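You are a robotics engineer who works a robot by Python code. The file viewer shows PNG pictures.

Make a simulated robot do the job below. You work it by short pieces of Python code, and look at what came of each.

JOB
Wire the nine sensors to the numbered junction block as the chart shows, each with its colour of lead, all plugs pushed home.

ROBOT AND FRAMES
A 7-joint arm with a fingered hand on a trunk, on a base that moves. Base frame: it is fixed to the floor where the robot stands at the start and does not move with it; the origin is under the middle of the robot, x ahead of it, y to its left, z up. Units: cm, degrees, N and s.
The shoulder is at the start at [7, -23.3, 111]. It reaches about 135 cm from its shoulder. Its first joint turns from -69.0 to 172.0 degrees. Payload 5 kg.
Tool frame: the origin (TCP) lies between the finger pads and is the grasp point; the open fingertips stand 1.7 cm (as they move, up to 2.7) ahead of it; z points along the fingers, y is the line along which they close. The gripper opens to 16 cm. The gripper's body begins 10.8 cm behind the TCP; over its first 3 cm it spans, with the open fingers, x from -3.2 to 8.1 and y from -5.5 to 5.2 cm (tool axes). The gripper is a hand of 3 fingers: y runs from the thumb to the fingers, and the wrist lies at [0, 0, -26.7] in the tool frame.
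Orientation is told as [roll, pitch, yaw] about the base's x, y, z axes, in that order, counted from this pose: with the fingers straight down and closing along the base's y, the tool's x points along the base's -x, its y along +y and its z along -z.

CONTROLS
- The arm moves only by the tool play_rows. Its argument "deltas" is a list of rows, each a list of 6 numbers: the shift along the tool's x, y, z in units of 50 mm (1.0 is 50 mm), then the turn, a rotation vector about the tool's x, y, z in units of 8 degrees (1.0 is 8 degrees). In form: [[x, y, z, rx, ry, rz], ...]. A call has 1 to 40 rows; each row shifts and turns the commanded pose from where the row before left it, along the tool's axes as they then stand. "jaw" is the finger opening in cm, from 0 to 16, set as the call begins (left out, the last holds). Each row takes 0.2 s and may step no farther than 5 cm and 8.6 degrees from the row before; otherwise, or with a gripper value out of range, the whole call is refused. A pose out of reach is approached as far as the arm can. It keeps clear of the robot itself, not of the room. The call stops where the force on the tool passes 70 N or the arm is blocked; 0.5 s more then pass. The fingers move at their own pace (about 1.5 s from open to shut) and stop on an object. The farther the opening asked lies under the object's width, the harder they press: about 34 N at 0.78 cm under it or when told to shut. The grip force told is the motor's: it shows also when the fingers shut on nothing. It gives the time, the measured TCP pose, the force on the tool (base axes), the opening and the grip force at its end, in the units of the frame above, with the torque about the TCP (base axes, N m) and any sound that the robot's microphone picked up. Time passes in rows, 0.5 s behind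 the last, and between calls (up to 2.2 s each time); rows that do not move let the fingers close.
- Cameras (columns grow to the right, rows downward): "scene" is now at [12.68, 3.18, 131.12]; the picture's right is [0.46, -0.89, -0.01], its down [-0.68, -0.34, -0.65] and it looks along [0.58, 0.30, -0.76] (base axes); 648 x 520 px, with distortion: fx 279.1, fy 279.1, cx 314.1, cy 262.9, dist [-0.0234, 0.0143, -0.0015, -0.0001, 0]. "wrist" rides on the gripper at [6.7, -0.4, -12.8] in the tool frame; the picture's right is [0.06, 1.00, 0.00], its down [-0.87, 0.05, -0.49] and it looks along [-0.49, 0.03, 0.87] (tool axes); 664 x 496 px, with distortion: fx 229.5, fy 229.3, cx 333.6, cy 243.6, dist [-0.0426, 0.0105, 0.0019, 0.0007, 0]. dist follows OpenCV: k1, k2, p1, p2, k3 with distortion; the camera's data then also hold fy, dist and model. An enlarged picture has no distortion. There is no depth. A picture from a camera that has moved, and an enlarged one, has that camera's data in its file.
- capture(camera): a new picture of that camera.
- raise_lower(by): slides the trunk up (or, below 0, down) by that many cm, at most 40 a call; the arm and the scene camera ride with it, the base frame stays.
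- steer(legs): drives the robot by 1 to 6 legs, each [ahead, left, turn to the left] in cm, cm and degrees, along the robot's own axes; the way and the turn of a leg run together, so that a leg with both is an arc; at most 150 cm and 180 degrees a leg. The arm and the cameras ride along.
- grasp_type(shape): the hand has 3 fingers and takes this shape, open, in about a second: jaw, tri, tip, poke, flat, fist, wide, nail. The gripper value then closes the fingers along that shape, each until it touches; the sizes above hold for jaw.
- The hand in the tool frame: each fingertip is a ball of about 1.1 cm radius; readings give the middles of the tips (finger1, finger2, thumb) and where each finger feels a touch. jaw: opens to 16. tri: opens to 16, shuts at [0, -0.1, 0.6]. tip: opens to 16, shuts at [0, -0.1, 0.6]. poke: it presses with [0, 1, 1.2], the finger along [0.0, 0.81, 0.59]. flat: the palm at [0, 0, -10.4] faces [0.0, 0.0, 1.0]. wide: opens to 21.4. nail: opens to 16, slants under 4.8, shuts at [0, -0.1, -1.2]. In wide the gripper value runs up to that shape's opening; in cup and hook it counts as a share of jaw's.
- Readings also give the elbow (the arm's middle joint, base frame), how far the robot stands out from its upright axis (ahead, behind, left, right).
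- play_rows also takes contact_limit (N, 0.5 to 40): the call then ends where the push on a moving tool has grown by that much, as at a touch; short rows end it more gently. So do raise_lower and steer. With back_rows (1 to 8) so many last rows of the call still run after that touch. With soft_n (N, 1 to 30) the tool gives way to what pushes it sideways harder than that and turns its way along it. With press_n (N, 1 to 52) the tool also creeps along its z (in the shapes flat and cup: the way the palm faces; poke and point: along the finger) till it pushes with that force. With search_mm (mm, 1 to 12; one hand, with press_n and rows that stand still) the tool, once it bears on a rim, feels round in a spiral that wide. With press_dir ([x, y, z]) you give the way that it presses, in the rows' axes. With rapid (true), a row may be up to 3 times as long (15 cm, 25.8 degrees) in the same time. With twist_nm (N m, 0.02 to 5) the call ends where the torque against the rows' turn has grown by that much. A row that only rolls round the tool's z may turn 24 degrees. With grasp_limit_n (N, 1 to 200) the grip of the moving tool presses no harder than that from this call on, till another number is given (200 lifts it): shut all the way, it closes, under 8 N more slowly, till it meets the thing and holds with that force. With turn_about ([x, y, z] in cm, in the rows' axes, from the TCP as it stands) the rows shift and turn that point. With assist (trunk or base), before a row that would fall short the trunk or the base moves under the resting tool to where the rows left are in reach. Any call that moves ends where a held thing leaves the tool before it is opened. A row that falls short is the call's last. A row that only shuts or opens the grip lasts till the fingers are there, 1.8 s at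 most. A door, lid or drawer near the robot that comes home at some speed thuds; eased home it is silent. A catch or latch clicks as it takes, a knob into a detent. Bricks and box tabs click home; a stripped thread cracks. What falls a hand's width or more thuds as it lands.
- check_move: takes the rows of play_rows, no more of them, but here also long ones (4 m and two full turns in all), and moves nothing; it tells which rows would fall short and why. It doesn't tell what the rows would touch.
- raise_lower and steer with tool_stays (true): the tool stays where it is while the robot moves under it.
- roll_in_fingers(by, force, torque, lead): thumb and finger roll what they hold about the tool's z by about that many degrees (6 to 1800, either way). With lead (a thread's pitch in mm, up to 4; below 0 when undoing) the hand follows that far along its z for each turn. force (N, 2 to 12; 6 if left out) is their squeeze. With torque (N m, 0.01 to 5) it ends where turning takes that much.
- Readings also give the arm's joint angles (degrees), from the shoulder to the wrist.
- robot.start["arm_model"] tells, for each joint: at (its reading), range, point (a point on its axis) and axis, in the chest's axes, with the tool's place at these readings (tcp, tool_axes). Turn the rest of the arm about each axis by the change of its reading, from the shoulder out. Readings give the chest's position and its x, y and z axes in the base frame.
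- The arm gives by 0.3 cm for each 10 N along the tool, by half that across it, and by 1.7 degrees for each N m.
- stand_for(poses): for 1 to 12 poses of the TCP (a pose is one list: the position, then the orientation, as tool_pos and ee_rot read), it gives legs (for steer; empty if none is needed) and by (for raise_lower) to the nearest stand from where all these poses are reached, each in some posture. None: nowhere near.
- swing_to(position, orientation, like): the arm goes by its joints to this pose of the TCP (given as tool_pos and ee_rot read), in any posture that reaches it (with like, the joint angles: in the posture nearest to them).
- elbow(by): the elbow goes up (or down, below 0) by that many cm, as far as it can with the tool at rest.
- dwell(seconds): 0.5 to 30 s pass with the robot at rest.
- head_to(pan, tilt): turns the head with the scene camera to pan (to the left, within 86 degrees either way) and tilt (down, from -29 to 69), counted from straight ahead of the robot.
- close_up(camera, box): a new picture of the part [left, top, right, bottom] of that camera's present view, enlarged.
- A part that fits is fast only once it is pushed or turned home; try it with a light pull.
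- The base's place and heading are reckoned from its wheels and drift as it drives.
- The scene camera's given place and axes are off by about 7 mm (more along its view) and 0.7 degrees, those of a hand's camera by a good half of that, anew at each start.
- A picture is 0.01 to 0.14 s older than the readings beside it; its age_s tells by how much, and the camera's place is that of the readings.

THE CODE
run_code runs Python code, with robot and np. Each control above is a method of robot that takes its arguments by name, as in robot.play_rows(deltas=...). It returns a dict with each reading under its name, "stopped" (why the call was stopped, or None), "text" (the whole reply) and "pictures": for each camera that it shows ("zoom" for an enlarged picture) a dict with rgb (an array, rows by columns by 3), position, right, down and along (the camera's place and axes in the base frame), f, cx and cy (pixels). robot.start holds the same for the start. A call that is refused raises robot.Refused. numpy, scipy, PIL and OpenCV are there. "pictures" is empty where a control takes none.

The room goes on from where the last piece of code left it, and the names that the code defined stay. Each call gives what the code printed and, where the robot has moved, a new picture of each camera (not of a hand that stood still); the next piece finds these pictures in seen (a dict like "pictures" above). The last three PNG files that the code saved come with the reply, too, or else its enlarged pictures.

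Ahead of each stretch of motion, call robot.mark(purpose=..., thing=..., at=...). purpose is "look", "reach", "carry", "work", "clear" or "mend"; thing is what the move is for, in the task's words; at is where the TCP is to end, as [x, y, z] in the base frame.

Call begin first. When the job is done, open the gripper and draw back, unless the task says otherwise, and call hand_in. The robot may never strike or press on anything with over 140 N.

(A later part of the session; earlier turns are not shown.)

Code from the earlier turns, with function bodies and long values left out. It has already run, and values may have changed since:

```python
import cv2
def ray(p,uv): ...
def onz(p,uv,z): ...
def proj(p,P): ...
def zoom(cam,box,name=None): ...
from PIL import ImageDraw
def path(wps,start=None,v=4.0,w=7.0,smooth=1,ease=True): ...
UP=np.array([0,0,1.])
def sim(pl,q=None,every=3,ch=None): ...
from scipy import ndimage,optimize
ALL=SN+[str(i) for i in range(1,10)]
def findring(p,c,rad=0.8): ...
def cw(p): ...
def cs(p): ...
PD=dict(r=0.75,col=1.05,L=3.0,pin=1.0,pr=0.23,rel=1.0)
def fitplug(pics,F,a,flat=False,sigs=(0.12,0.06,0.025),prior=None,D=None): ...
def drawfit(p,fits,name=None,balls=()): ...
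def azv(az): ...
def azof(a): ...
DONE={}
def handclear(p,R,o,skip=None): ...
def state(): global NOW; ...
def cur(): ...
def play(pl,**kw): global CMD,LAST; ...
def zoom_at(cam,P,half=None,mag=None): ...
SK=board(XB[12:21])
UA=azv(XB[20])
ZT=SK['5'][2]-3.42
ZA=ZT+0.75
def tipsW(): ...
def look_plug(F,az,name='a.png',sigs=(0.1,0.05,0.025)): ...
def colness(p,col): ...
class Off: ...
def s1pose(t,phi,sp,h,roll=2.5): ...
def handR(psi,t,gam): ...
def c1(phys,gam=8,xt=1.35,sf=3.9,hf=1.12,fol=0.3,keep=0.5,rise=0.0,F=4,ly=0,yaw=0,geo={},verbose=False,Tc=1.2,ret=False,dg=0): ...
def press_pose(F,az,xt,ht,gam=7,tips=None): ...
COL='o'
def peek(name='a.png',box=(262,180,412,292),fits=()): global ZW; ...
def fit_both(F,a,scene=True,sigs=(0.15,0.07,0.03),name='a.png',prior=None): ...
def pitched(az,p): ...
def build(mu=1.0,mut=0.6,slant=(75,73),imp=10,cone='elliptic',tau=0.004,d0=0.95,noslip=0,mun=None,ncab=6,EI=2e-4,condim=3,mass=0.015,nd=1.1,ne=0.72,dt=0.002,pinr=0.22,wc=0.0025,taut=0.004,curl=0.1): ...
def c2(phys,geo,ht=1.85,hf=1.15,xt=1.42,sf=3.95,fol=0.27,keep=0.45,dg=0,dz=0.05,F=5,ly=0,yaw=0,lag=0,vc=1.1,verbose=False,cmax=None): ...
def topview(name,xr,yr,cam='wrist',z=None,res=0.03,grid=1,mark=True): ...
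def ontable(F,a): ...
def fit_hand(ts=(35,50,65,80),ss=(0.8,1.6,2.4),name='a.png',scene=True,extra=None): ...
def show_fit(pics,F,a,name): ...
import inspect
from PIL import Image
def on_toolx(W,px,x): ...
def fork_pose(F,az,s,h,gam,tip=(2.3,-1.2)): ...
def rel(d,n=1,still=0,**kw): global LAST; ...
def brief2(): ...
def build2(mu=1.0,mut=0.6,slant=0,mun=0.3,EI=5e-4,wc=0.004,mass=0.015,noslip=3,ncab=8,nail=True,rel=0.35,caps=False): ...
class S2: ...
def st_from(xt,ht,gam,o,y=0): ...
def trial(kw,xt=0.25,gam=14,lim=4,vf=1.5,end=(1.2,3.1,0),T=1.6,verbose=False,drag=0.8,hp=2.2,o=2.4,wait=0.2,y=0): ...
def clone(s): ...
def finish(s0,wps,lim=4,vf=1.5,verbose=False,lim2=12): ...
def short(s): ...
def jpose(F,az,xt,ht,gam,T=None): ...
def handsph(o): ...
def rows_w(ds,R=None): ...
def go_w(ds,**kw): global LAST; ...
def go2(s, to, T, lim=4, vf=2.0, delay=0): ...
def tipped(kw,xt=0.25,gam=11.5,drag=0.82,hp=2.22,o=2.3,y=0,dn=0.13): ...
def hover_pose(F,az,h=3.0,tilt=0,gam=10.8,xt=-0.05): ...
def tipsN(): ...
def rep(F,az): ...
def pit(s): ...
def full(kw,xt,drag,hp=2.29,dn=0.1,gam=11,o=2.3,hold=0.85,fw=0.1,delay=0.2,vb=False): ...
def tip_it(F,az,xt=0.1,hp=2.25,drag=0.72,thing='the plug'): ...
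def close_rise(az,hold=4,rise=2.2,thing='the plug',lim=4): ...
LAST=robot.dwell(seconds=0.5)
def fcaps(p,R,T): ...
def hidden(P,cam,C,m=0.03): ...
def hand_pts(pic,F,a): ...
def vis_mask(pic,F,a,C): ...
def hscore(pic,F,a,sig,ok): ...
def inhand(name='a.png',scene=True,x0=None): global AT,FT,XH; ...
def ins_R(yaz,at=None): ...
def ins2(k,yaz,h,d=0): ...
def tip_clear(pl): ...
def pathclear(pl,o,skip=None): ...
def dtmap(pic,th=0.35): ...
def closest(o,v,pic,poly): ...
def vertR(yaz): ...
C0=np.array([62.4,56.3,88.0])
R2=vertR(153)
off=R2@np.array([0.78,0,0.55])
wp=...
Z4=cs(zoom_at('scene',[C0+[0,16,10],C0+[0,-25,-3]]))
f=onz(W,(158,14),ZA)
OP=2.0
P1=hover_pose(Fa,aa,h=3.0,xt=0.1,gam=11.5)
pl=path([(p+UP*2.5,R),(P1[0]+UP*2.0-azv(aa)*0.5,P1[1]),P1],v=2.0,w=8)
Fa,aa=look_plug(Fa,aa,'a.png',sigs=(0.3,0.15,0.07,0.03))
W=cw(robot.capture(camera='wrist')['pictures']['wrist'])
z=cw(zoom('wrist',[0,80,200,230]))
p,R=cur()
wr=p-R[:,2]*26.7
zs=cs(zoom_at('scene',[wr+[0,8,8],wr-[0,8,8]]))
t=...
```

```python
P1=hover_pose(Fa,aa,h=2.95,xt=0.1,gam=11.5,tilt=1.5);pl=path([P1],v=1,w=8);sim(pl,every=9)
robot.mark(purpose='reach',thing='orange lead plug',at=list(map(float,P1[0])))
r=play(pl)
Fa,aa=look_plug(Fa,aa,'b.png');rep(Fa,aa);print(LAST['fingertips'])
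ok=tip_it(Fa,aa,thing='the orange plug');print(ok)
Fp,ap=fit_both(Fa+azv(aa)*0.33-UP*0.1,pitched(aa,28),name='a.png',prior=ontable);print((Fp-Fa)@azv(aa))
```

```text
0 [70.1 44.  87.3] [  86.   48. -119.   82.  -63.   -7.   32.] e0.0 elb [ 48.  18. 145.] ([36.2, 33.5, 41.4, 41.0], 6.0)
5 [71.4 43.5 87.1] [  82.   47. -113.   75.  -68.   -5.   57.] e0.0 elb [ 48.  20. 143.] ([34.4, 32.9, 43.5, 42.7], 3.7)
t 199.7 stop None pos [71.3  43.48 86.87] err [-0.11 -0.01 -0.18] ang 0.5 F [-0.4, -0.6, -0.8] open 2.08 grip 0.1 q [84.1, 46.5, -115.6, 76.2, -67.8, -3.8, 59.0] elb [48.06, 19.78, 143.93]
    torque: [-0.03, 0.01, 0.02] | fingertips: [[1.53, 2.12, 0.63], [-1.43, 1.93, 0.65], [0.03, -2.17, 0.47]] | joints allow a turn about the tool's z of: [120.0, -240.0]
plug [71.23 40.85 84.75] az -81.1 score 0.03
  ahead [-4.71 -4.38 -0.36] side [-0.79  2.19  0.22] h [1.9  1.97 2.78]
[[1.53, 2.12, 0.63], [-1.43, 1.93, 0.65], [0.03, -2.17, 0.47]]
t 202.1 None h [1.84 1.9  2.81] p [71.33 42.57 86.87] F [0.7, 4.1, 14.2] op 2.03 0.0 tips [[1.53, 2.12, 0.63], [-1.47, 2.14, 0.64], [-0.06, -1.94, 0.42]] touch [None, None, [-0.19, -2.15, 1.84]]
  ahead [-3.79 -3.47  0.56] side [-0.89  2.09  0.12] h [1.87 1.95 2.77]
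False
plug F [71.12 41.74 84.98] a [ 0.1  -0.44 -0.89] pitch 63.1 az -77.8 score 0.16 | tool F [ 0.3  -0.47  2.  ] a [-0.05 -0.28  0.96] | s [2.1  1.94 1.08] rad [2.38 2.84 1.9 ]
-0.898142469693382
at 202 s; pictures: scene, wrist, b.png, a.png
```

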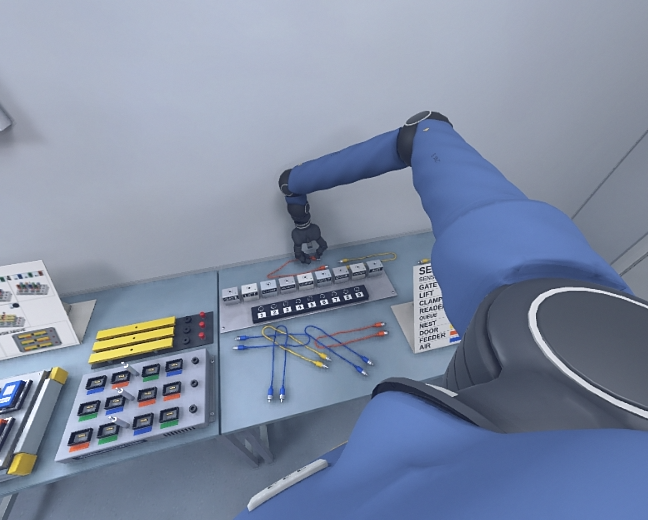

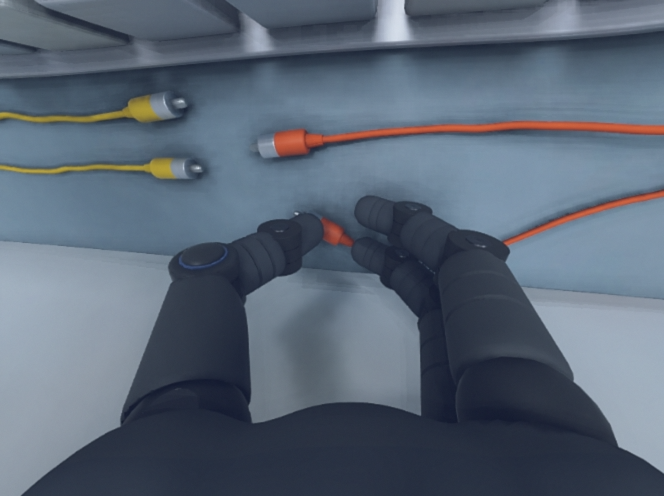

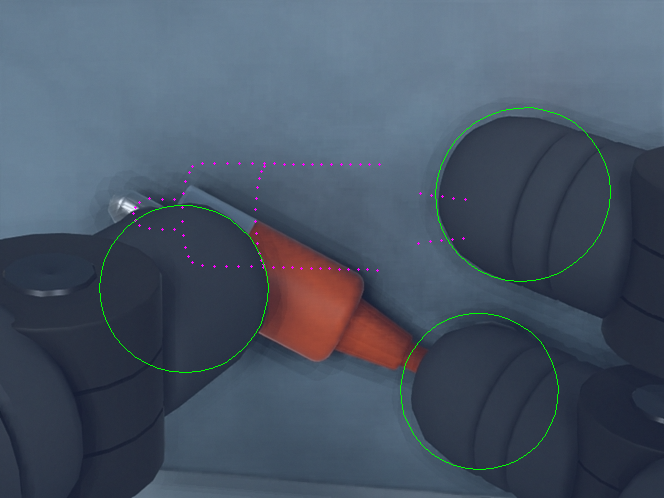

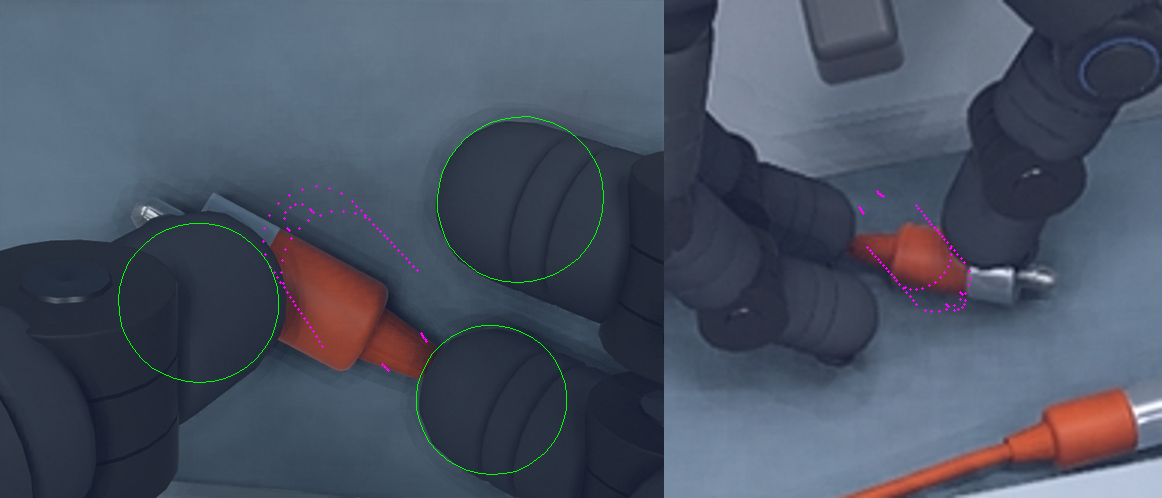

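```python
robot.mark(purpose='mend',thing='orange lead plug',at=list(map(float,cur()[0]+UP*1.3)))
go_w([UP*0.9,UP*0.9]);brief2()
def find_plug(F,az,name='a.png',daz=(0,-20,20),thr=0.14):
    pz=cw(zoom_at('wrist',[np.array(F)+azv(az)*2,np.array(F)-azv(az)*5],mag=4.5));best=None
    for d in daz:
        c=np.array([F[0],F[1],ZA])-azv(az)*2+azv(az+d)*2
        o=fitplug([pz],c,azv(az+d),flat=True,sigs=(0.3,0.15,0.07,0.03))
        if best is None or o[2]>best[2]: best=o
        if best[2]>0.2: break
    F,a,sc=best;print('plug',F,'az %.1f score %.2f u %.1f'%(azof(a),sc,(F-SK['QUEUE'])@UA))
    drawfit(pz,[(F,a)],name,balls=[(t,1.1) for t in tipsW()])
    if sc<thr: raise RuntimeError('plug not found')
    return F,azof(a)
Fa,aa=find_plug(Fa,-110)
Z4=cs(zoom_at('scene',[Fa+[0,30,8],Fa+[0,-10,-3]]));Image.fromarray(Z4['rgb']).save('b.png')
```

```text
t 203.1 None h [3.11 3.22 4.05] p [71.16 42.18 88.14] F [0.4, 0.3, -1.0] op 2.01 0.0 tips [[1.53, 2.12, 0.63], [-1.49, 2.05, 0.6], [-0.01, -2.17, 0.48]] touch None
plug [71.13 39.37 84.75] az -107.9 score 0.23 u 12.3
at 203 s; pictures: scene, wrist, a.png, b.png
```

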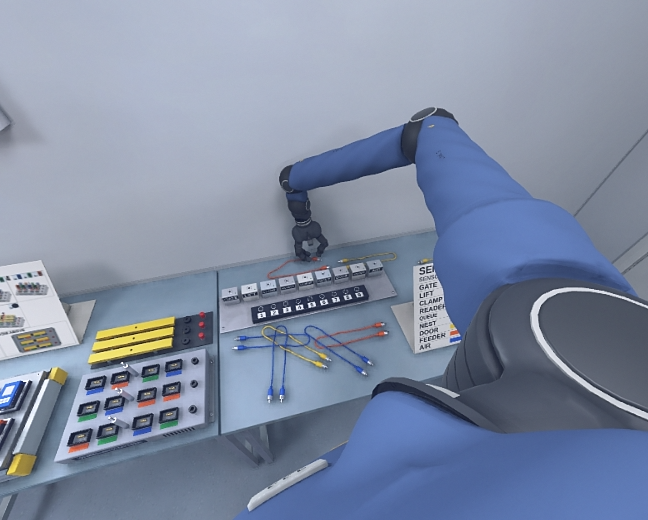

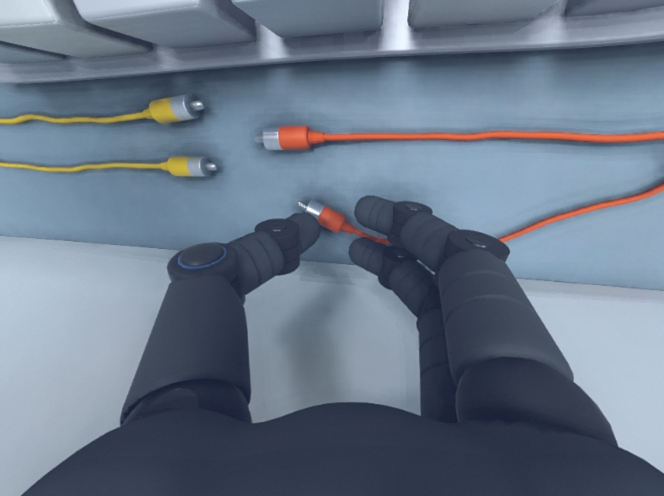

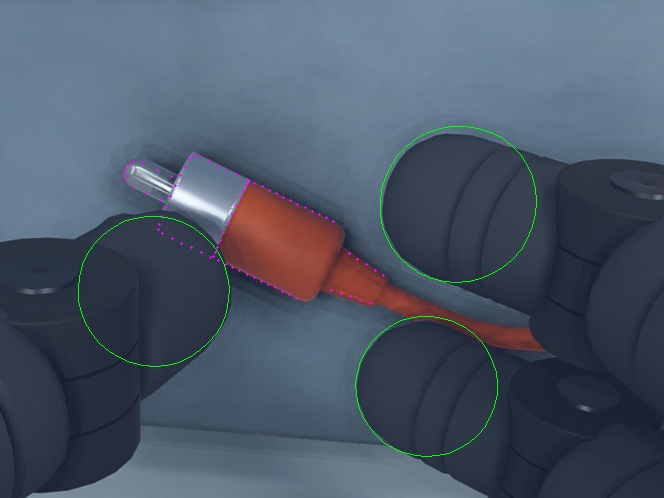

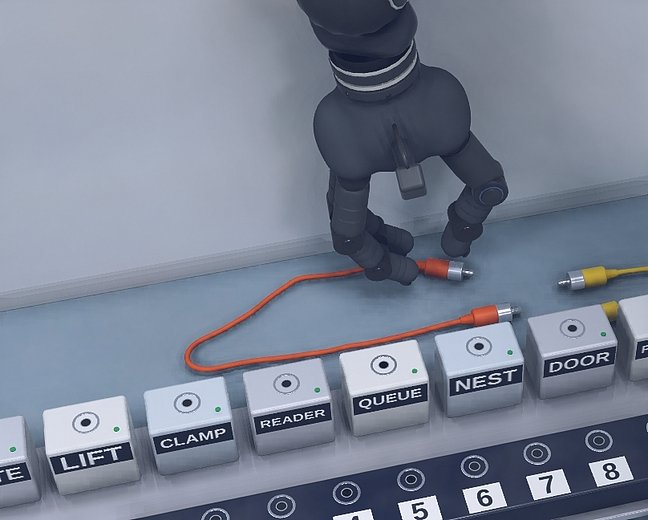

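```python
W=cw(robot.capture(camera='wrist')['pictures']['wrist'])
f=onz(W,(265,141),ZA);t=onz(W,(310,138),ZA)
Ffar,azfar=Fa,aa
Fa,aa=find_plug(f,azof(f-t),'b.png')
P1=hover_pose(Fa,aa,h=3.1,xt=0.1,gam=11.5);p,R=cur()
pl=path([(P1[0]+UP*1.0,P1[1]),P1],v=2.0,w=6);print(len(pl),pathclear(pl,2))
robot.mark(purpose='reach',thing='orange lead plug',at=list(map(float,P1[0])))
r=play(pl)
Fa,aa=find_plug(Fa,aa,'b.png');rep(Fa,aa);print(LAST['fingertips'])
ok=tip_it(Fa,aa,thing='the orange plug');print(ok)
Fp,ap=fit_both(Fa+azv(aa)*0.33-UP*0.1,pitched(aa,28),name='a.png',prior=ontable);print((Fp-Fa)@azv(aa))
```

```text
plug [66.44 36.28 84.75] az -81.6 score 0.24 u 7.3
6 {'table': 1.09, 'wall': 0.17, 'sens': 2.24, 'block': 10.97, 'chart': 28.89}
t 204.5 stop None pos [66.19 38.53 87.25] err [0.07 0.12 0.05] ang 0.5 F [-0.4, 0.0, 0.0] open 2.01 grip 0.1 q [84.8, 53.4, -116.4, 86.4, -67.4, -7.1, 55.5] elb [45.93, 13.49, 145.2]
    torque: [-0.04, 0.01, 0.03] | fingertips: [[1.53, 2.12, 0.63], [-1.49, 2.05, 0.6], [-0.01, -2.17, 0.48]] | joints allow a turn about the tool's z of: [120.0, -230.0]
plug [66.48 36.39 84.75] az -83.0 score 0.24 u 7.4
  ahead [-4.09 -4.16  0.1 ] side [-1.57  1.43  0.03] h [2.31 2.3  3.13]
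[[1.53, 2.12, 0.63], [-1.49, 2.05, 0.6], [-0.01, -2.17, 0.48]]
t 205.9 None h [1.34 1.37 2.31] p [66.25 37.68 86.32] F [-0.1, -0.9, 4.8] op 2.21 0.1 tips [[1.53, 2.12, 0.63], [-1.49, 2.05, 0.6], [-0.02, -2.17, 0.39]] touch [None, None, [-0.04, -1.52, 1.17]]
  ahead [-3.25 -3.3   0.94] side [-1.61  1.39 -0.03] h [1.39 1.38 2.23]
True
plug F [66.47 35.92 84.62] a [ 0.06 -0.89 -0.46] pitch 27.3 az -86.2 score 0.41 | tool F [ 0.02 -1.42  2.01] a [ 0.07 -0.79  0.61] | s [3.54 3.7  0.39] rad [2.03 1.61 1.74]
0.4653143014487406
at 208 s; pictures: scene, wrist, b.png, a.png
```

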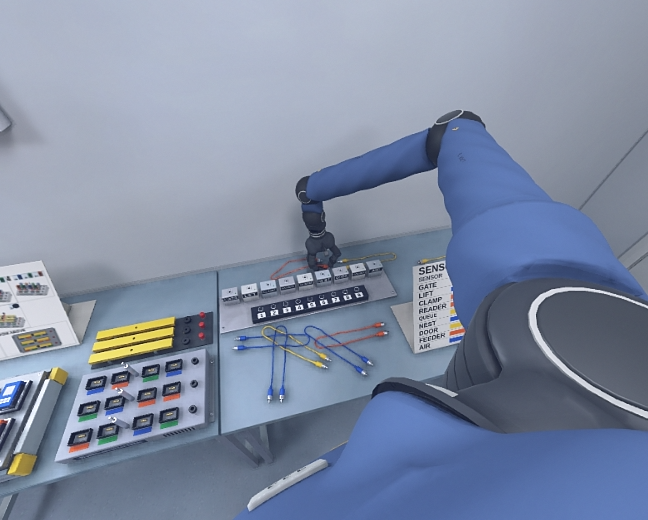

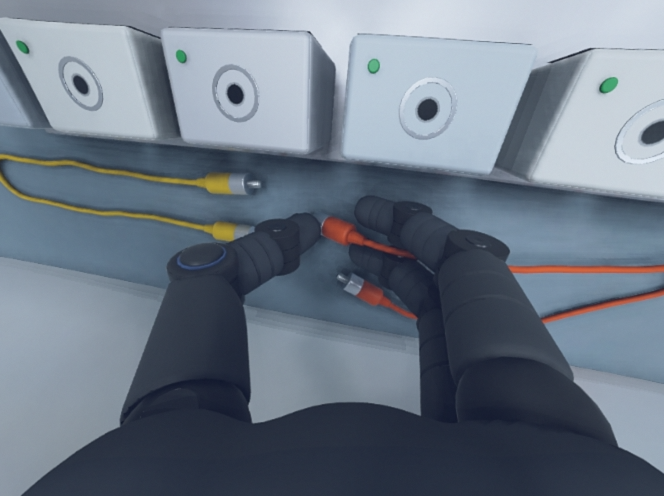

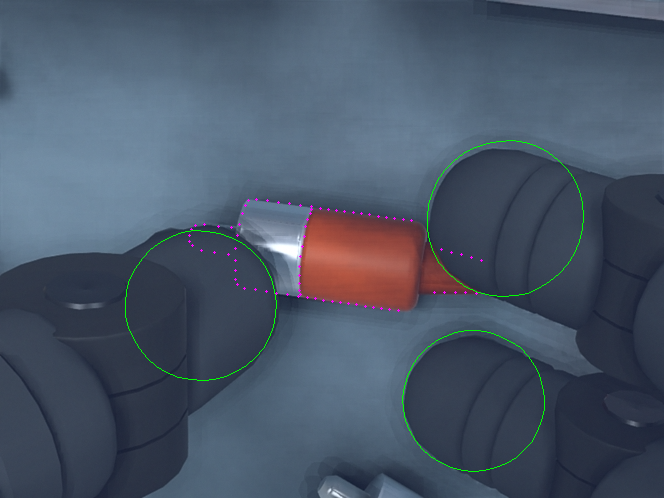

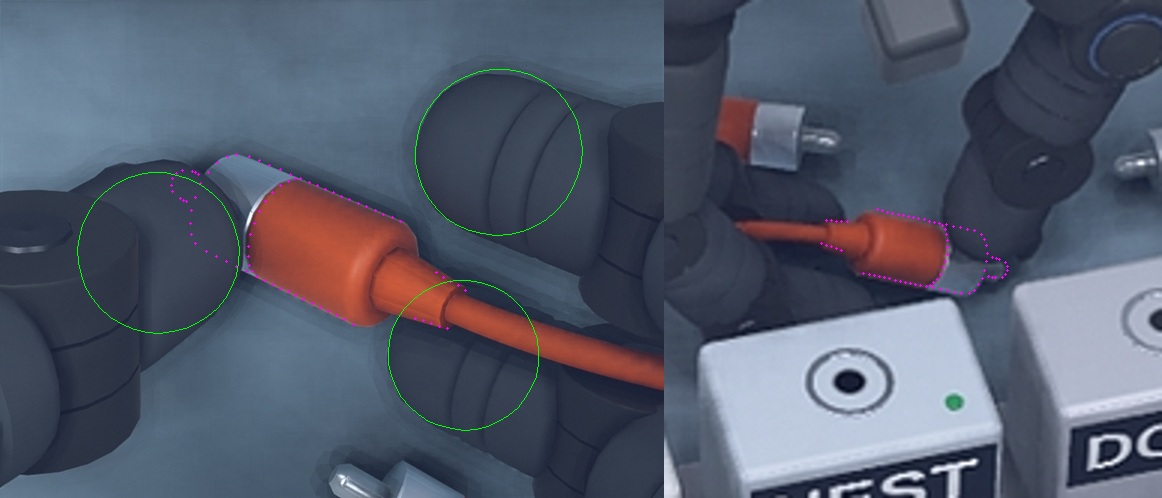

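```python
def close_rise(az,hold=4,rise=2.2,thing='the plug',lim=4,jaw=0.3):
    a=azv(az);robot.mark(purpose='reach',thing=thing,at=list(map(float,cur()[0]+UP*rise)))
    rows=[a*0.12/hold]*hold+[UP*0.3+a*0.05]+[(UP*(rise-0.3)+a*0.3)/4]*4+[a*0]*2
    go_w(rows,jaw=jaw,grasp_limit_n=lim);brief2()
close_rise(aa,thing='orange lead plug')
LAST=robot.dwell(seconds=1.0);brief2()
inhand('a.png',scene=False)
```

```text
t 211.1 None h [3.71 3.59 4.35] p [66.33 37.08 88.41] F [-0.05, 0.18, 0.05] op 1.04 3.5 tips [[1.46, 0.81, 0.57], [-1.52, 1.14, 0.63], [0.03, -1.92, 0.39]] touch [[0.69, 0.57, 0.35], [-0.67, 0.72, 0.23], [0.02, -0.95, 1.0]]
t 212.5 None h [3.71 3.59 4.35] p [66.33 37.08 88.41] F [0.0, 0.03, -0.11] op 1.04 4.0 tips [[1.46, 0.81, 0.57], [-1.52, 1.14, 0.63], [0.03, -1.92, 0.39]] touch [[0.76, 0.57, 0.41], [-0.67, 0.72, 0.37], [0.0, -1.08, 0.96]]
in hand: s_f 2.46 d 0.73 pitch 59.7 side -0.01 tilt -1.8 scene shift [-0.    0.01] score 0.17 | F [-0.08 -0.89  2.35] s [2.45 2.47 1.18]
at 213 s; pictures: scene, wrist, a.png
```

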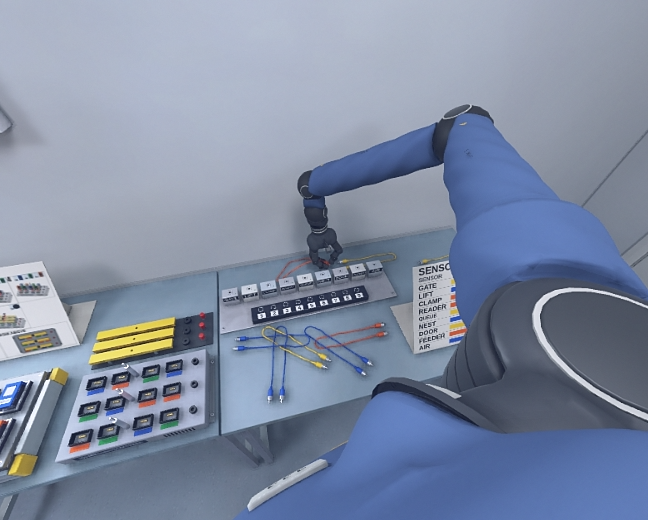

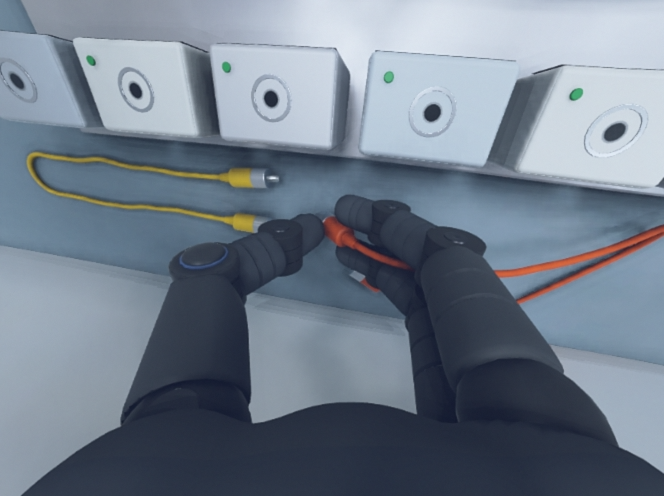

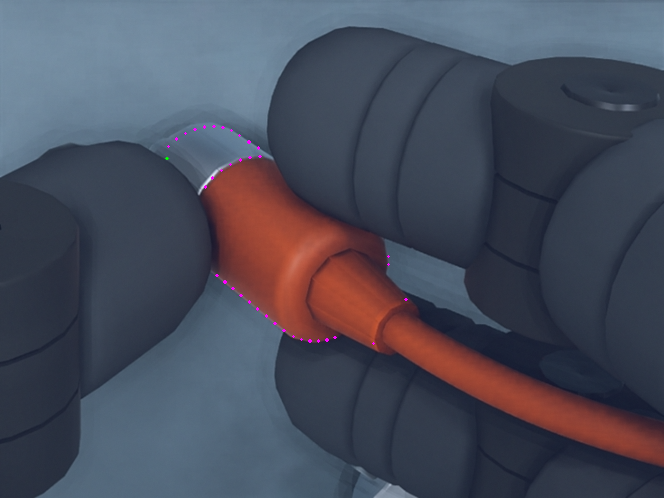

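```python
p,R=cur();H=ins2('READER',90,2.6)
pl=path([(np.array([p[0]-0.5,p[1]+2,95.5]),R),(H[0]+UP*0.8,H[1]),H],v=2.0,w=5)
print(len(pl),pathclear(pl,0.8),tip_clear(pl),handclear(*ins2('READER',90,0.2),0.8));sim(pl,every=5)
robot.mark(purpose='carry',thing='orange lead plug to READER',at=list(map(float,H[0])))
r=play(pl)
inhand('a.png',x0=XH)
Z4=cs(zoom_at('scene',[SK['READER']+[8,22,10],SK['READER']+[0,-22,-3]]));Image.fromarray(Z4['rgb']).save('b.png')
```

```text
15 {'table': 2.41, 'wall': 5.3, 'sens': 2.3, 'block': 7.9, 'chart': 25.16} 1.65 {'table': 6.31, 'wall': 13.49, 'sens': 0.29, 'block': 6.37, 'chart': 24.58}
0 [66.3 37.1 88.4] [  85.   55. -116.   86.  -67.   -7.   54.] e0.0 elb [ 46.  12. 146.] ([36.1, 31.2, 35.7, 34.6], 8.8)
5 [65.1 40.3 95.4] [  91.   56. -116.   92.  -70.   -4.   58.] e0.0 elb [ 46.  11. 149.] ([39.7, 35.4, 37.8, 34.9], 10.0)
10 [60.1 48.3 95.8] [  85.   64. -108.  100.  -54.    2.   61.] e0.0 elb [ 42.   4. 147.] ([36.8, 30.7, 33.6, 33.3], 14.7)
14 [56.9 53.4 95.1] [  76.   68. -102.  104.  -41.    5.   62.] e0.0 elb [ 40.   1. 144.] ([33.9, 25.7, 29.8, 30.2], 17.4)
t 215.8 stop None pos [56.82 53.48 95.05] err [-0.09  0.1  -0.04] ang 0.3 F [0.4, -0.3, -0.3] open 0.76 grip 4.2 q [79.5, 67.3, -106.1, 104.6, -39.6, 4.2, 63.7] elb [39.85, 0.88, 144.76]
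    torque: [-0.02, 0.03, 0.0] | fingertips: [[1.52, 0.55, 0.51], [-1.55, 1.0, 0.58], [-0.02, -1.74, 0.42]] | touch: [[0.63, 0.44, 0.37], [-0.67, 0.51, 0.44], [-0.02, -0.92, 0.81]] | joints allow a turn about the tool's z of: [110.0, -240.0]
in hand: s_f 2.51 d 0.57 pitch 66.5 side 0.00 tilt -2.2 scene shift [0. 0.] score 0.16 | F [-0.09 -0.75  2.62] s [2.51 2.51 1.62]
at 219 s; pictures: scene, wrist, a.png, b.png
```

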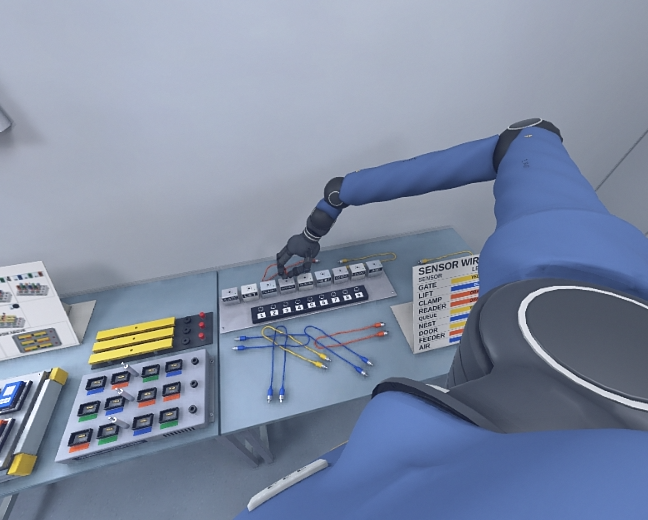

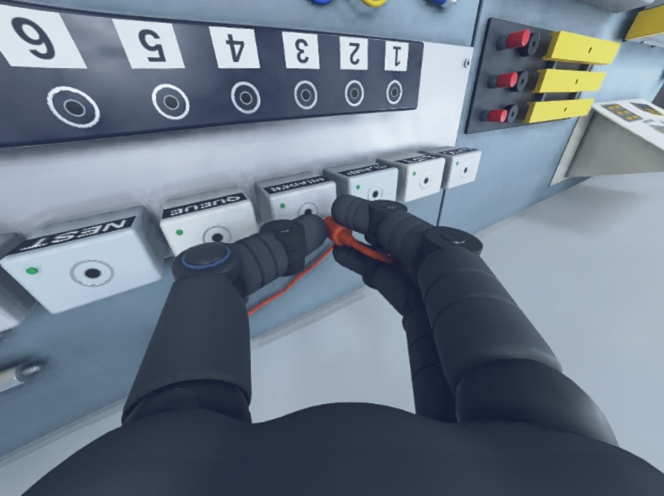

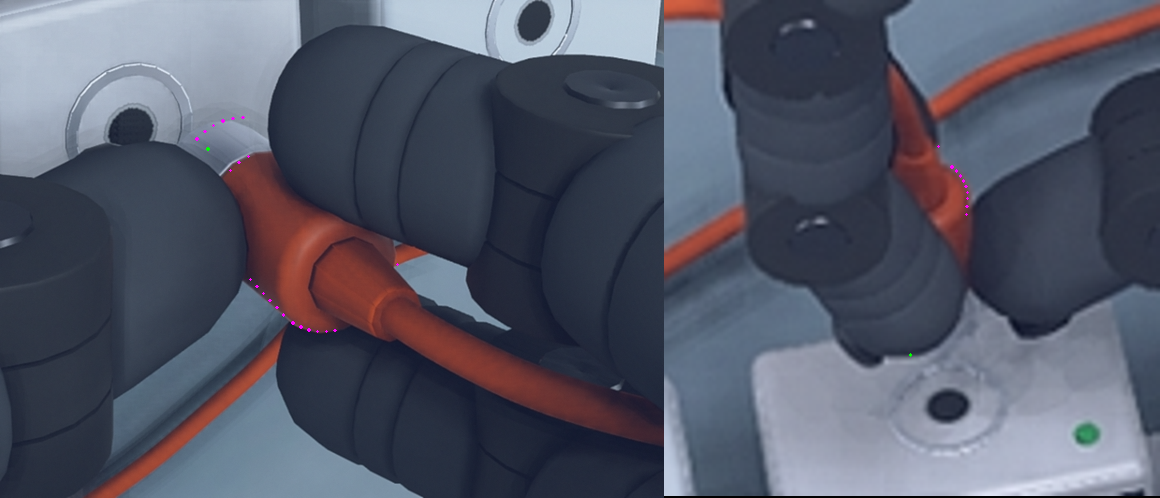

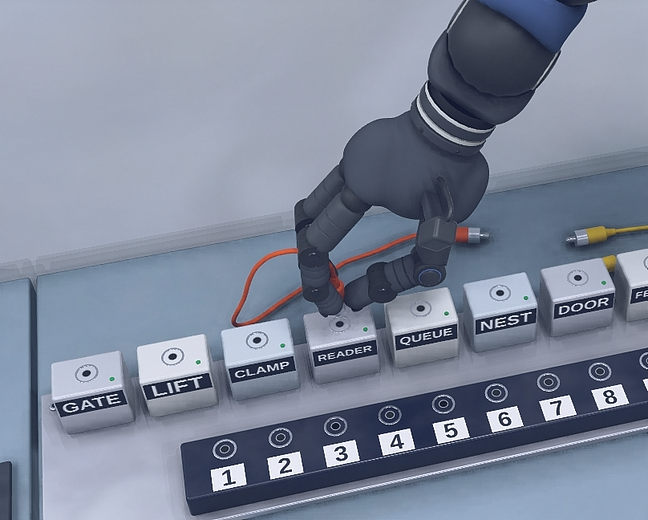

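```python
def board_fix(k=None,nmax=6,rad=0.6,vb=True):
    p,R=cur();Wp=cw(NOW);C=fcaps(p,R,np.array(LAST['fingertips']));cam=np.array(Wp['position']);cand=[]
    for n in ALL:
        if n in DONE: continue
        ring=SK[n]+np.array([[np.cos(t),np.sin(t),0] for t in np.linspace(0,6.28,12,endpoint=False)])*0.95
        v=SK[n]-cam;d=np.linalg.norm(v)
        if v@Wp['along']<0.45*d: continue
        uv=proj(Wp,ring)
        if uv.min()<8 or uv[:,0].max()>655 or uv[:,1].max()>395: continue
        h=hidden(ring,cam,C).mean()
        if h<0.1 or (n==k and h<0.55): cand.append((0 if n==k else d,n))
    obs=[]
    for d,n in sorted(cand)[:nmax]:
        pz=cw(zoom_at('wrist',[SK[n]],mag=6));c,u,sc=findring(pz,SK[n],rad);obs.append((n,c-SK[n],sc,ray(pz,u)))
    good=[o for o in obs if o[2]>1200]
    for it in range(3):
        A=np.diag([1e-3,1e-3,0.15]);b=np.zeros(3)
        for n,_,sc,(o,v) in good:
            w=(18/np.linalg.norm(SK[n]-o))**2;M=(np.eye(3)-np.outer(v,v))*w;A+=M;b+=M@(o-SK[n])
        dl=np.linalg.solve(A,b);res={n:np.linalg.norm(np.cross(SK[n]+dl-o,v)) for n,_,sc,(o,v) in good}
        bad=max(res,key=res.get) if res else None
        if bad and res[bad]>0.1 and len(good)>2: good=[o for o in good if o[0]!=bad]
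        else: break
    own=[o for o in obs if o[0]==k];do=None
    if own:
        o,v=own[0][3];do=o+v*(SK[k][2]+dl[2]-o[2])/v[2]-SK[k]
    if vb: print('board',np.round(dl,3),{n:round(float(r),2) for n,r in res.items()},'own',None if do is None else (np.round(do,3),int(own[0][2])),[(o[0],int(o[2])) for o in obs])
    return dl,do
dl,do=board_fix('READER')
p,R=cur();print('tip',p+R@(FT+AT*0.95)-SK['READER']-dl,'axis',R@AT)
```

```text
board [-0.05 -0.06 -0.02] {'READER': 0.01, 'QUEUE': 0.01, '5': 0.01, 'NEST': 0.01, '4': 0.01, '6': 0.01} own (array([-0.05, -0.05, -0.02]), 2682) [('READER', 2682), ('QUEUE', 4105), ('5', 48345), ('NEST', 10082), ('4', 51055), ('6', 48244)]
tip [-0.22  0.42  1.43] axis [ 0.01  0.12 -0.99]
at 222 s; pictures: 1028_zoom.png, 1030_zoom.png, 1032_zoom.png
```

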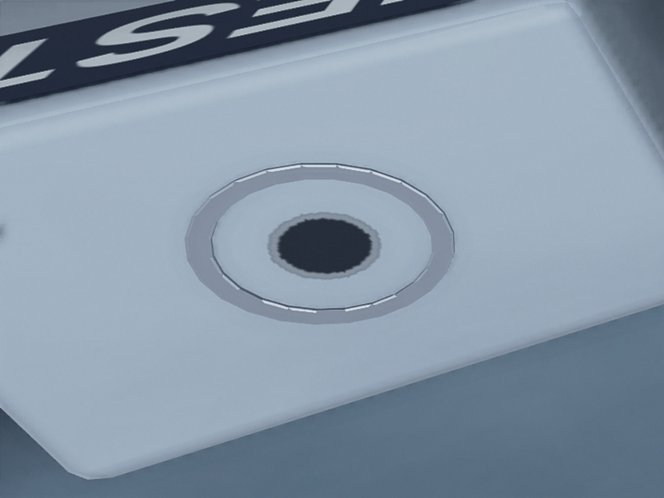

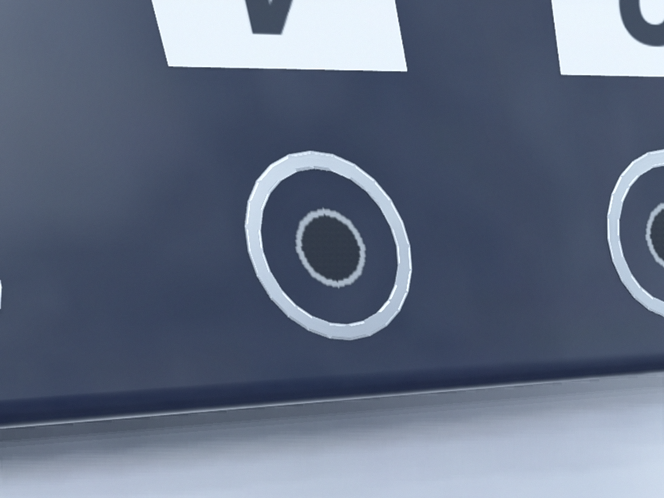

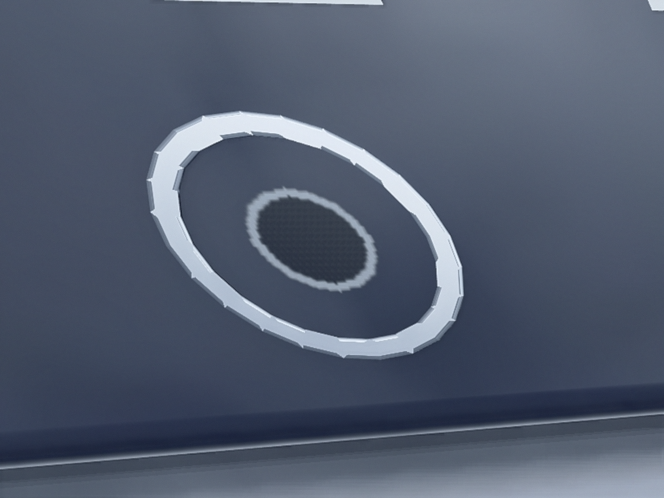

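```python
LAST=robot.dwell(seconds=0.5);brief2()
inhand('a.png',scene=False,x0=XH)
def tipnow(k,dl):
    p,R=cur();return p+R@(FT+AT*0.95)-SK[k]-dl,R@AT
T1=ins2('READER',90,1.25,dl)
robot.mark(purpose='carry',thing='orange lead plug to READER',at=list(map(float,T1[0]-UP*1.25)))
r=play(path([T1],v=0.7,w=3))
dl,do=board_fix('READER');inhand('a.png',scene=False,x0=XH);print(tipnow('READER',dl))
Z4=cs(zoom_at('scene',[SK['READER']+[0,0,1.5]]));Image.fromarray(Z4['rgb']).save('b.png')
```

```text
t 222.3 None h [10.89 10.97  9.78] p [56.62 53.38 95.01] F [-0.19, 0.36, -0.39] op 0.76 3.8 tips [[1.52, 0.55, 0.51], [-1.55, 1.0, 0.58], [-0.02, -1.74, 0.42]] touch [[0.62, 0.4, 0.4], [-0.53, 0.5, 0.42], [-0.13, -0.92, 0.86]]
in hand: s_f 2.60 d 0.53 pitch 61.4 side -0.02 tilt -2.1 scene shift [0.01 0.02] score 0.09 | F [-0.12 -0.93  2.57] s [2.58 2.62 1.51]
t 224.1 stop None pos [57.01 53.47 94.  ] err [0.16 0.13 0.05] ang 0.1 F [0.0, 0.5, -0.9] open 0.76 grip 3.9 q [79.1, 66.3, -106.2, 103.5, -40.4, 4.0, 63.7] elb [40.18, 1.98, 144.13]
    torque: [-0.03, 0.01, -0.03] | fingertips: [[1.52, 0.55, 0.51], [-1.55, 1.0, 0.58], [-0.02, -1.74, 0.42]] | touch: [[0.69, 0.42, 0.46], [-0.54, 0.4, 0.35], [-0.02, -0.86, 0.8]] | joints allow a turn about the tool's z of: [110.0, -240.0]
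board [ 0.08 -0.01  0.07] {'5': 0.01, '4': 0.01, 'NEST': 0.01, '6': 0.01, '3': 0.01} own (array([-0.08,  0.02,  0.07]), 2436) [('READER', 2436), ('5', 43499), ('4', 45399), ('NEST', 13171), ('6', 36063), ('3', 41670)]
in hand: s_f 2.60 d 0.53 pitch 61.0 side -0.03 tilt -1.6 scene shift [-0.  0.] score 0.10 | F [-0.1  -0.95  2.57] s [2.57 2.64 1.5 ]
(array([0.01, 0.07, 0.26]), array([-0.01, -0.01, -1.  ]))
at 224 s; pictures: scene, wrist, a.png, b.png
```

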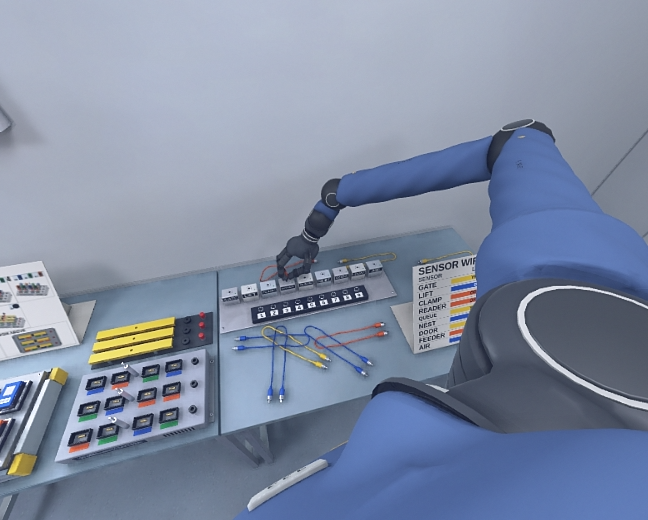

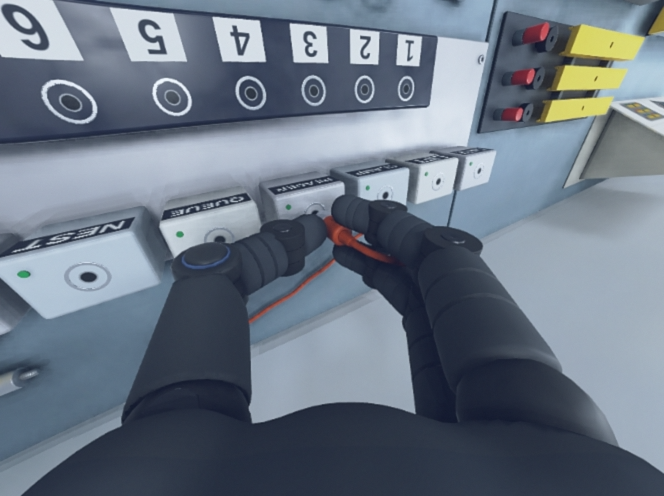

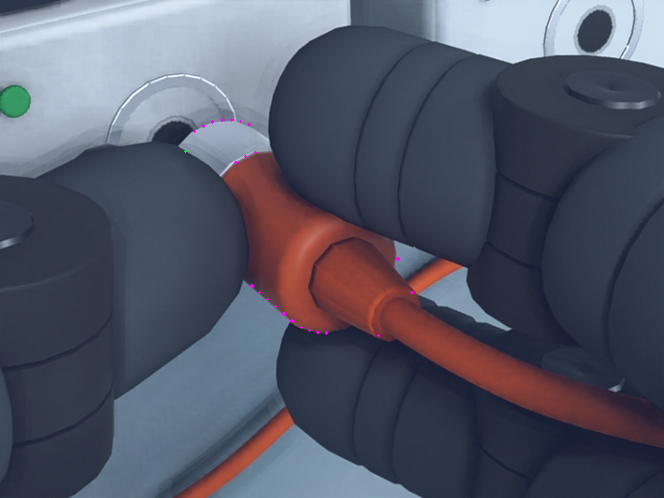

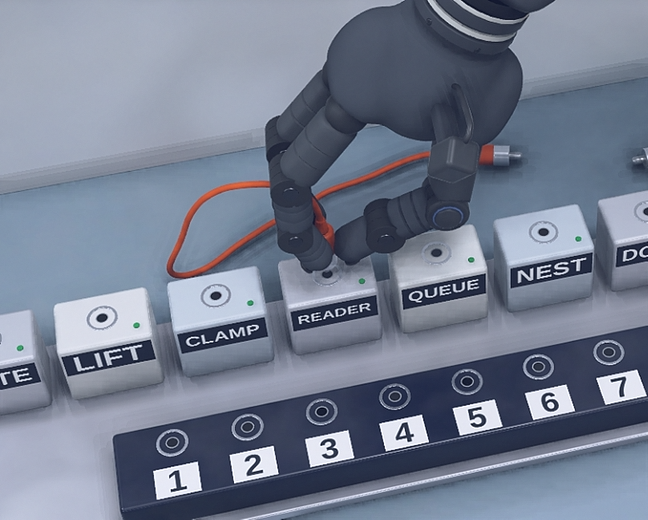

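```python
print(PD)
p,R=cur();zz=cw(zoom('wrist',[312,205,368,247]));I=np.asarray(zz['rgb']).astype(float)
I2=np.clip((I-20)*1.35,0,255).astype(np.uint8);Im=Image.fromarray(I2).resize((1328,996),Image.BICUBIC);D=ImageDraw.Draw(Im)
F=p+R@FT;a_=R@AT;b1=np.cross(a_,[1,0,0]);b1/=np.linalg.norm(b1);b2=np.cross(a_,b1)
for s_,r_ in ((0,0.745),(1.08,0.745),(3.0,0.42),(4.0,0.27),(2.8,0.745)):
    for u,v in proj(zz,[F-a_*s_+r_*(np.cos(t)*b1+np.sin(t)*b2) for t in np.linspace(0,6.28,40)])*2+0.5: D.ellipse([u-1.5,v-1.5,u+1.5,v+1.5],fill=(0,255,0))
Im.save('a.png')
```

```text
{'r': 0.745, 'col': 1.08, 'L': 3.0, 'pin': 0.95, 'pr': 0.22, 'rel': 1.0}
at 224 s; pictures: a.png
```

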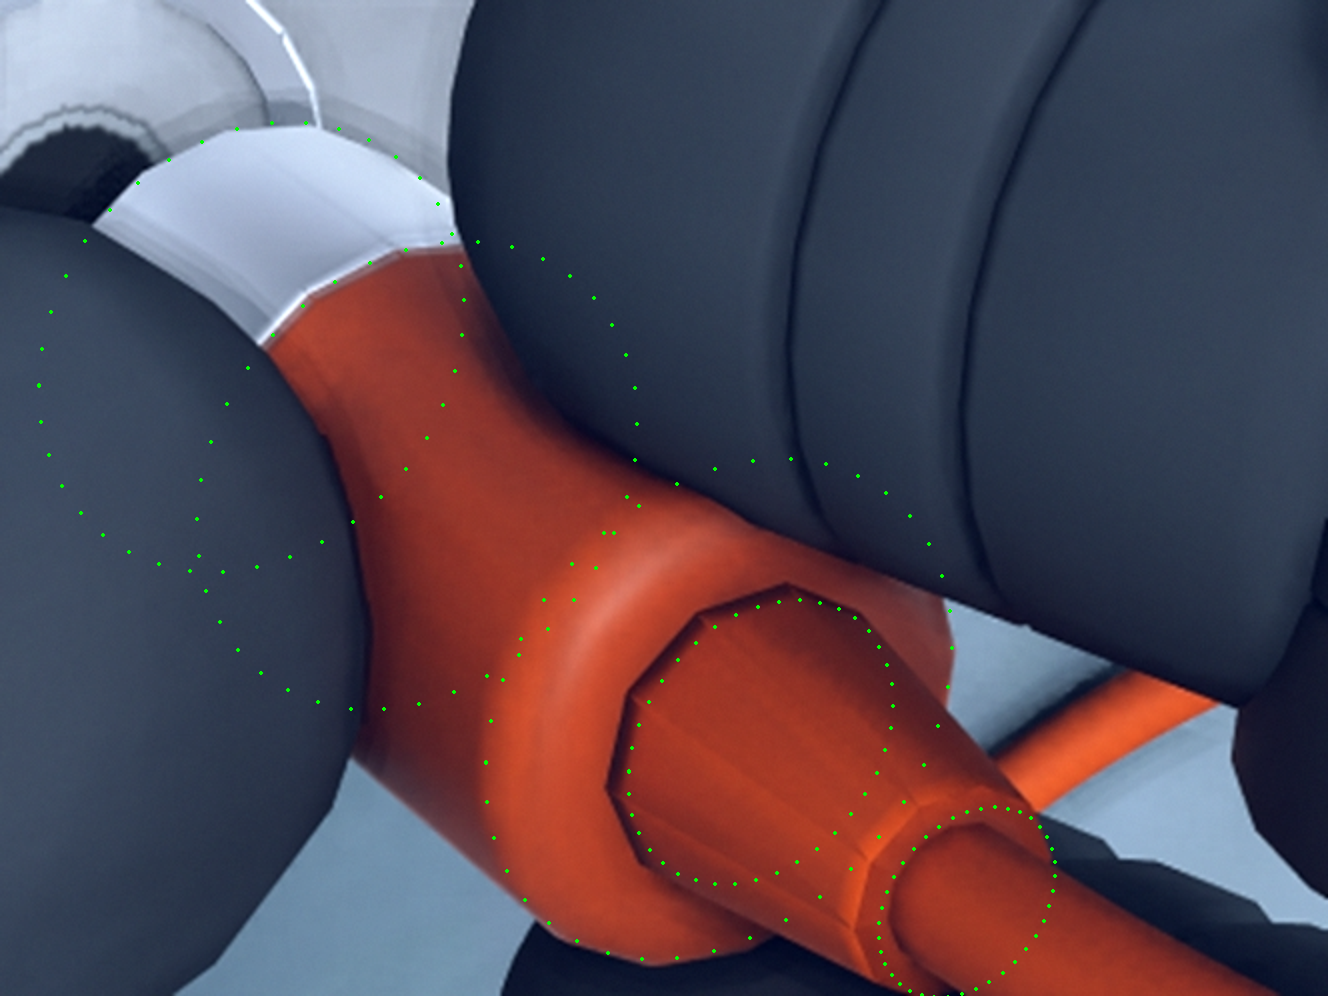

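```python
_hp0=inspect.getsource(hand_pts).replace("(0.40-0.13*(s_-3))","(0.44-0.145*(s_-3))").replace("    return np.array(P)","""    if a@v<-0.3:
        for t in np.radians(np.linspace(-95,95,18)):
            rad=np.cos(t)*e1+np.sin(t)*e2;P.append(F-a*3.0+0.44*rad);N.append(rad);K.append(4)
        for t in np.radians(np.linspace(-90,90,14)):
            rad=np.cos(t)*e1+np.sin(t)*e2;P.append(F-a*3.98+0.295*rad);N.append(rad);K.append(5)
    return np.array(P)""")
exec(_hp0)
def hscore(pic,F,a,sig,ok):
    pxcm=pic['f']/np.linalg.norm(F-pic['position']);sp=max(0.7,round(sig*pxcm*2)/2);ch=pic.setdefault('_b2',{})
    if (sp,COL) not in ch: ch[sp,COL]=(cv2.GaussianBlur(colness(pic,COL),(0,0),sp),cv2.GaussianBlur(np.asarray(pic['rgb'],np.float32).mean(2),(0,0),sp))
    P,N,K,_=hand_pts(pic,F,a)
    if len(P)!=len(ok): return 0
    P,N,K=P[ok],N[ok],K[ok];m=len(P)
    if m==0: return 0
    U=proj(pic,np.r_[P,P+0.01*N]);uv=U[:m];n=U[m:]-uv;n/=np.linalg.norm(n,axis=1)[:,None]+1e-12;q=np.r_[uv-n*sp*0.7,uv+n*sp*0.7]
    vc,vg=[ndimage.map_coordinates(im,[q[:,1],q[:,0]],order=1,mode='nearest') for im in ch[sp,COL]]
    g_=np.abs(vg[:m]-vg[m:]);S=np.maximum(vc[:m]-vc[m:],-0.05)[(K==0)|(K==2)|(K==3)].sum()+0.45*(g_/(g_+15))[K==1].sum()
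    if sig<0.08 and pxcm>50 and (K>=4).any():
        s2=max(1.0,round(sig*pxcm*1.2)/2);key=('r',s2)
        if key not in ch: ch[key]=cv2.GaussianBlur(np.log(np.asarray(pic['rgb'],np.float32).max(2)+10),(0,0),s2)
        i=K>=4;u,nn,k=uv[i],n[i],K[i];f=lambda d:ndimage.map_coordinates(ch[key],(u+nn*d*s2).T[::-1],order=1,mode='nearest')
        val=np.maximum(0.5*(f(2)+f(-2))-f(0),0);stp=np.abs(f(1)-f(-1))
        S+=0.7*(val/(val+0.06))[k==4].sum()+0.7*(stp/(stp+0.08))[k==5].sum()
    return S/60
for t in (58,64,70):
    inhand('a.png',scene=False,x0=[2.55,0.5,t])
```

```text
in hand: s_f 2.61 d 0.53 pitch 61.3 side -0.02 tilt -2.2 scene shift [0.01 0.04] score 0.36 | F [-0.12 -0.94  2.57] s [2.59 2.63 1.51]
in hand: s_f 2.61 d 0.53 pitch 61.3 side -0.02 tilt -2.2 scene shift [-0.01  0.  ] score 0.34 | F [-0.12 -0.95  2.58] s [2.59 2.63 1.51]
in hand: s_f 2.60 d 0.54 pitch 61.3 side -0.02 tilt -2.0 scene shift [0.01 0.02] score 0.36 | F [-0.11 -0.95  2.57] s [2.58 2.63 1.5 ]
at 224 s; pictures: a.png
```

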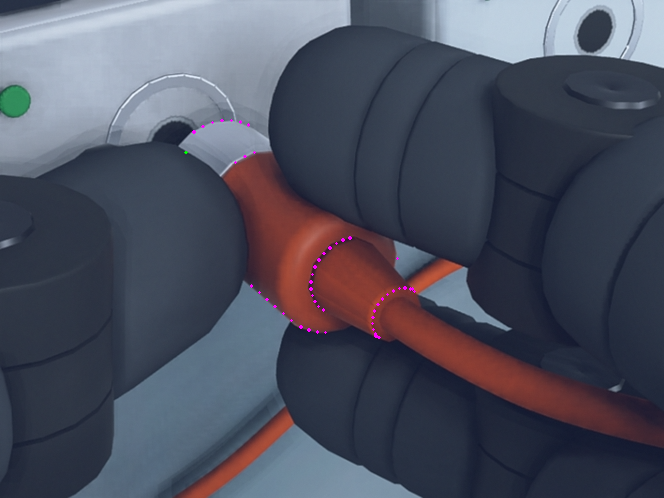

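```python
e,_=tipnow('READER',dl);print(e)
robot.mark(purpose='work',thing='orange plug into READER',at=list(map(float,cur()[0]-UP*1.25)))
go_w([[-e[0],-e[1]-0.03,-0.1]]+[-UP*0.2]*6,contact_limit=3);brief2();print(LAST['text'][:400])
dl,do=board_fix('READER');inhand('a.png',scene=False,x0=XH);print(tipnow('READER',dl))
```

```text
[0.03 0.08 0.26]
t 225.8 None h [8.53 8.6  7.61] p [56.87 53.2  92.66] F [0.4, 0.0, 1.6] op 0.7 3.9 tips [[1.52, 0.55, 0.51], [-1.54, 0.76, 0.42], [-0.04, -1.68, 0.27]] touch [[0.74, 0.55, 0.3], [-0.58, 0.72, 0.45], [-0.06, -0.7, 0.9]]
time: 225.8
tool_pos: [56.87, 53.27, 92.52]
ee_rot: [28.8, 2.0, 0.6]
ft_force: [0.4, 0.0, 1.6]
torque: [0.0, -0.01, 0.02]
opening: 0.7
grip_force: 3.9
shape: jaw
fingertips: [[1.52, 0.55, 0.51], [-1.54, 0.76, 0.42], [-0.04, -1.68, 0.27]]
touch: [[0.74, 0.55, 0.3], [-0.58, 0.72, 0.45], [-0.06, -0.7, 0.9]]
joint angles: [78.0, 66.0, -106.3, 102.7, -39.5, 3.8, 63.0]
elbow: [40.39, 2.2, 143.88]
joints
board [-0.02 -0.08  0.04] {'5': 0.01, '4': 0.01, '6': 0.01, 'NEST': 0.02, '3': 0.01, '2': 0.02} own None [('5', 41595), ('4', 49460), ('6', 41724), ('NEST', 10998), ('3', 41335), ('2', 46402)]
in hand: s_f 1.89 d 0.14 pitch 58.0 side 0.02 tilt -2.1 scene shift [-0.  0.] score 0.29 | F [-0.05 -0.47  1.99] s [1.85 1.93 0.82]
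(array([-0.06, -0.02, -0.33]), array([ 0.  , -0.06, -1.  ]))
at 228 s; pictures: scene, wrist, a.png
```

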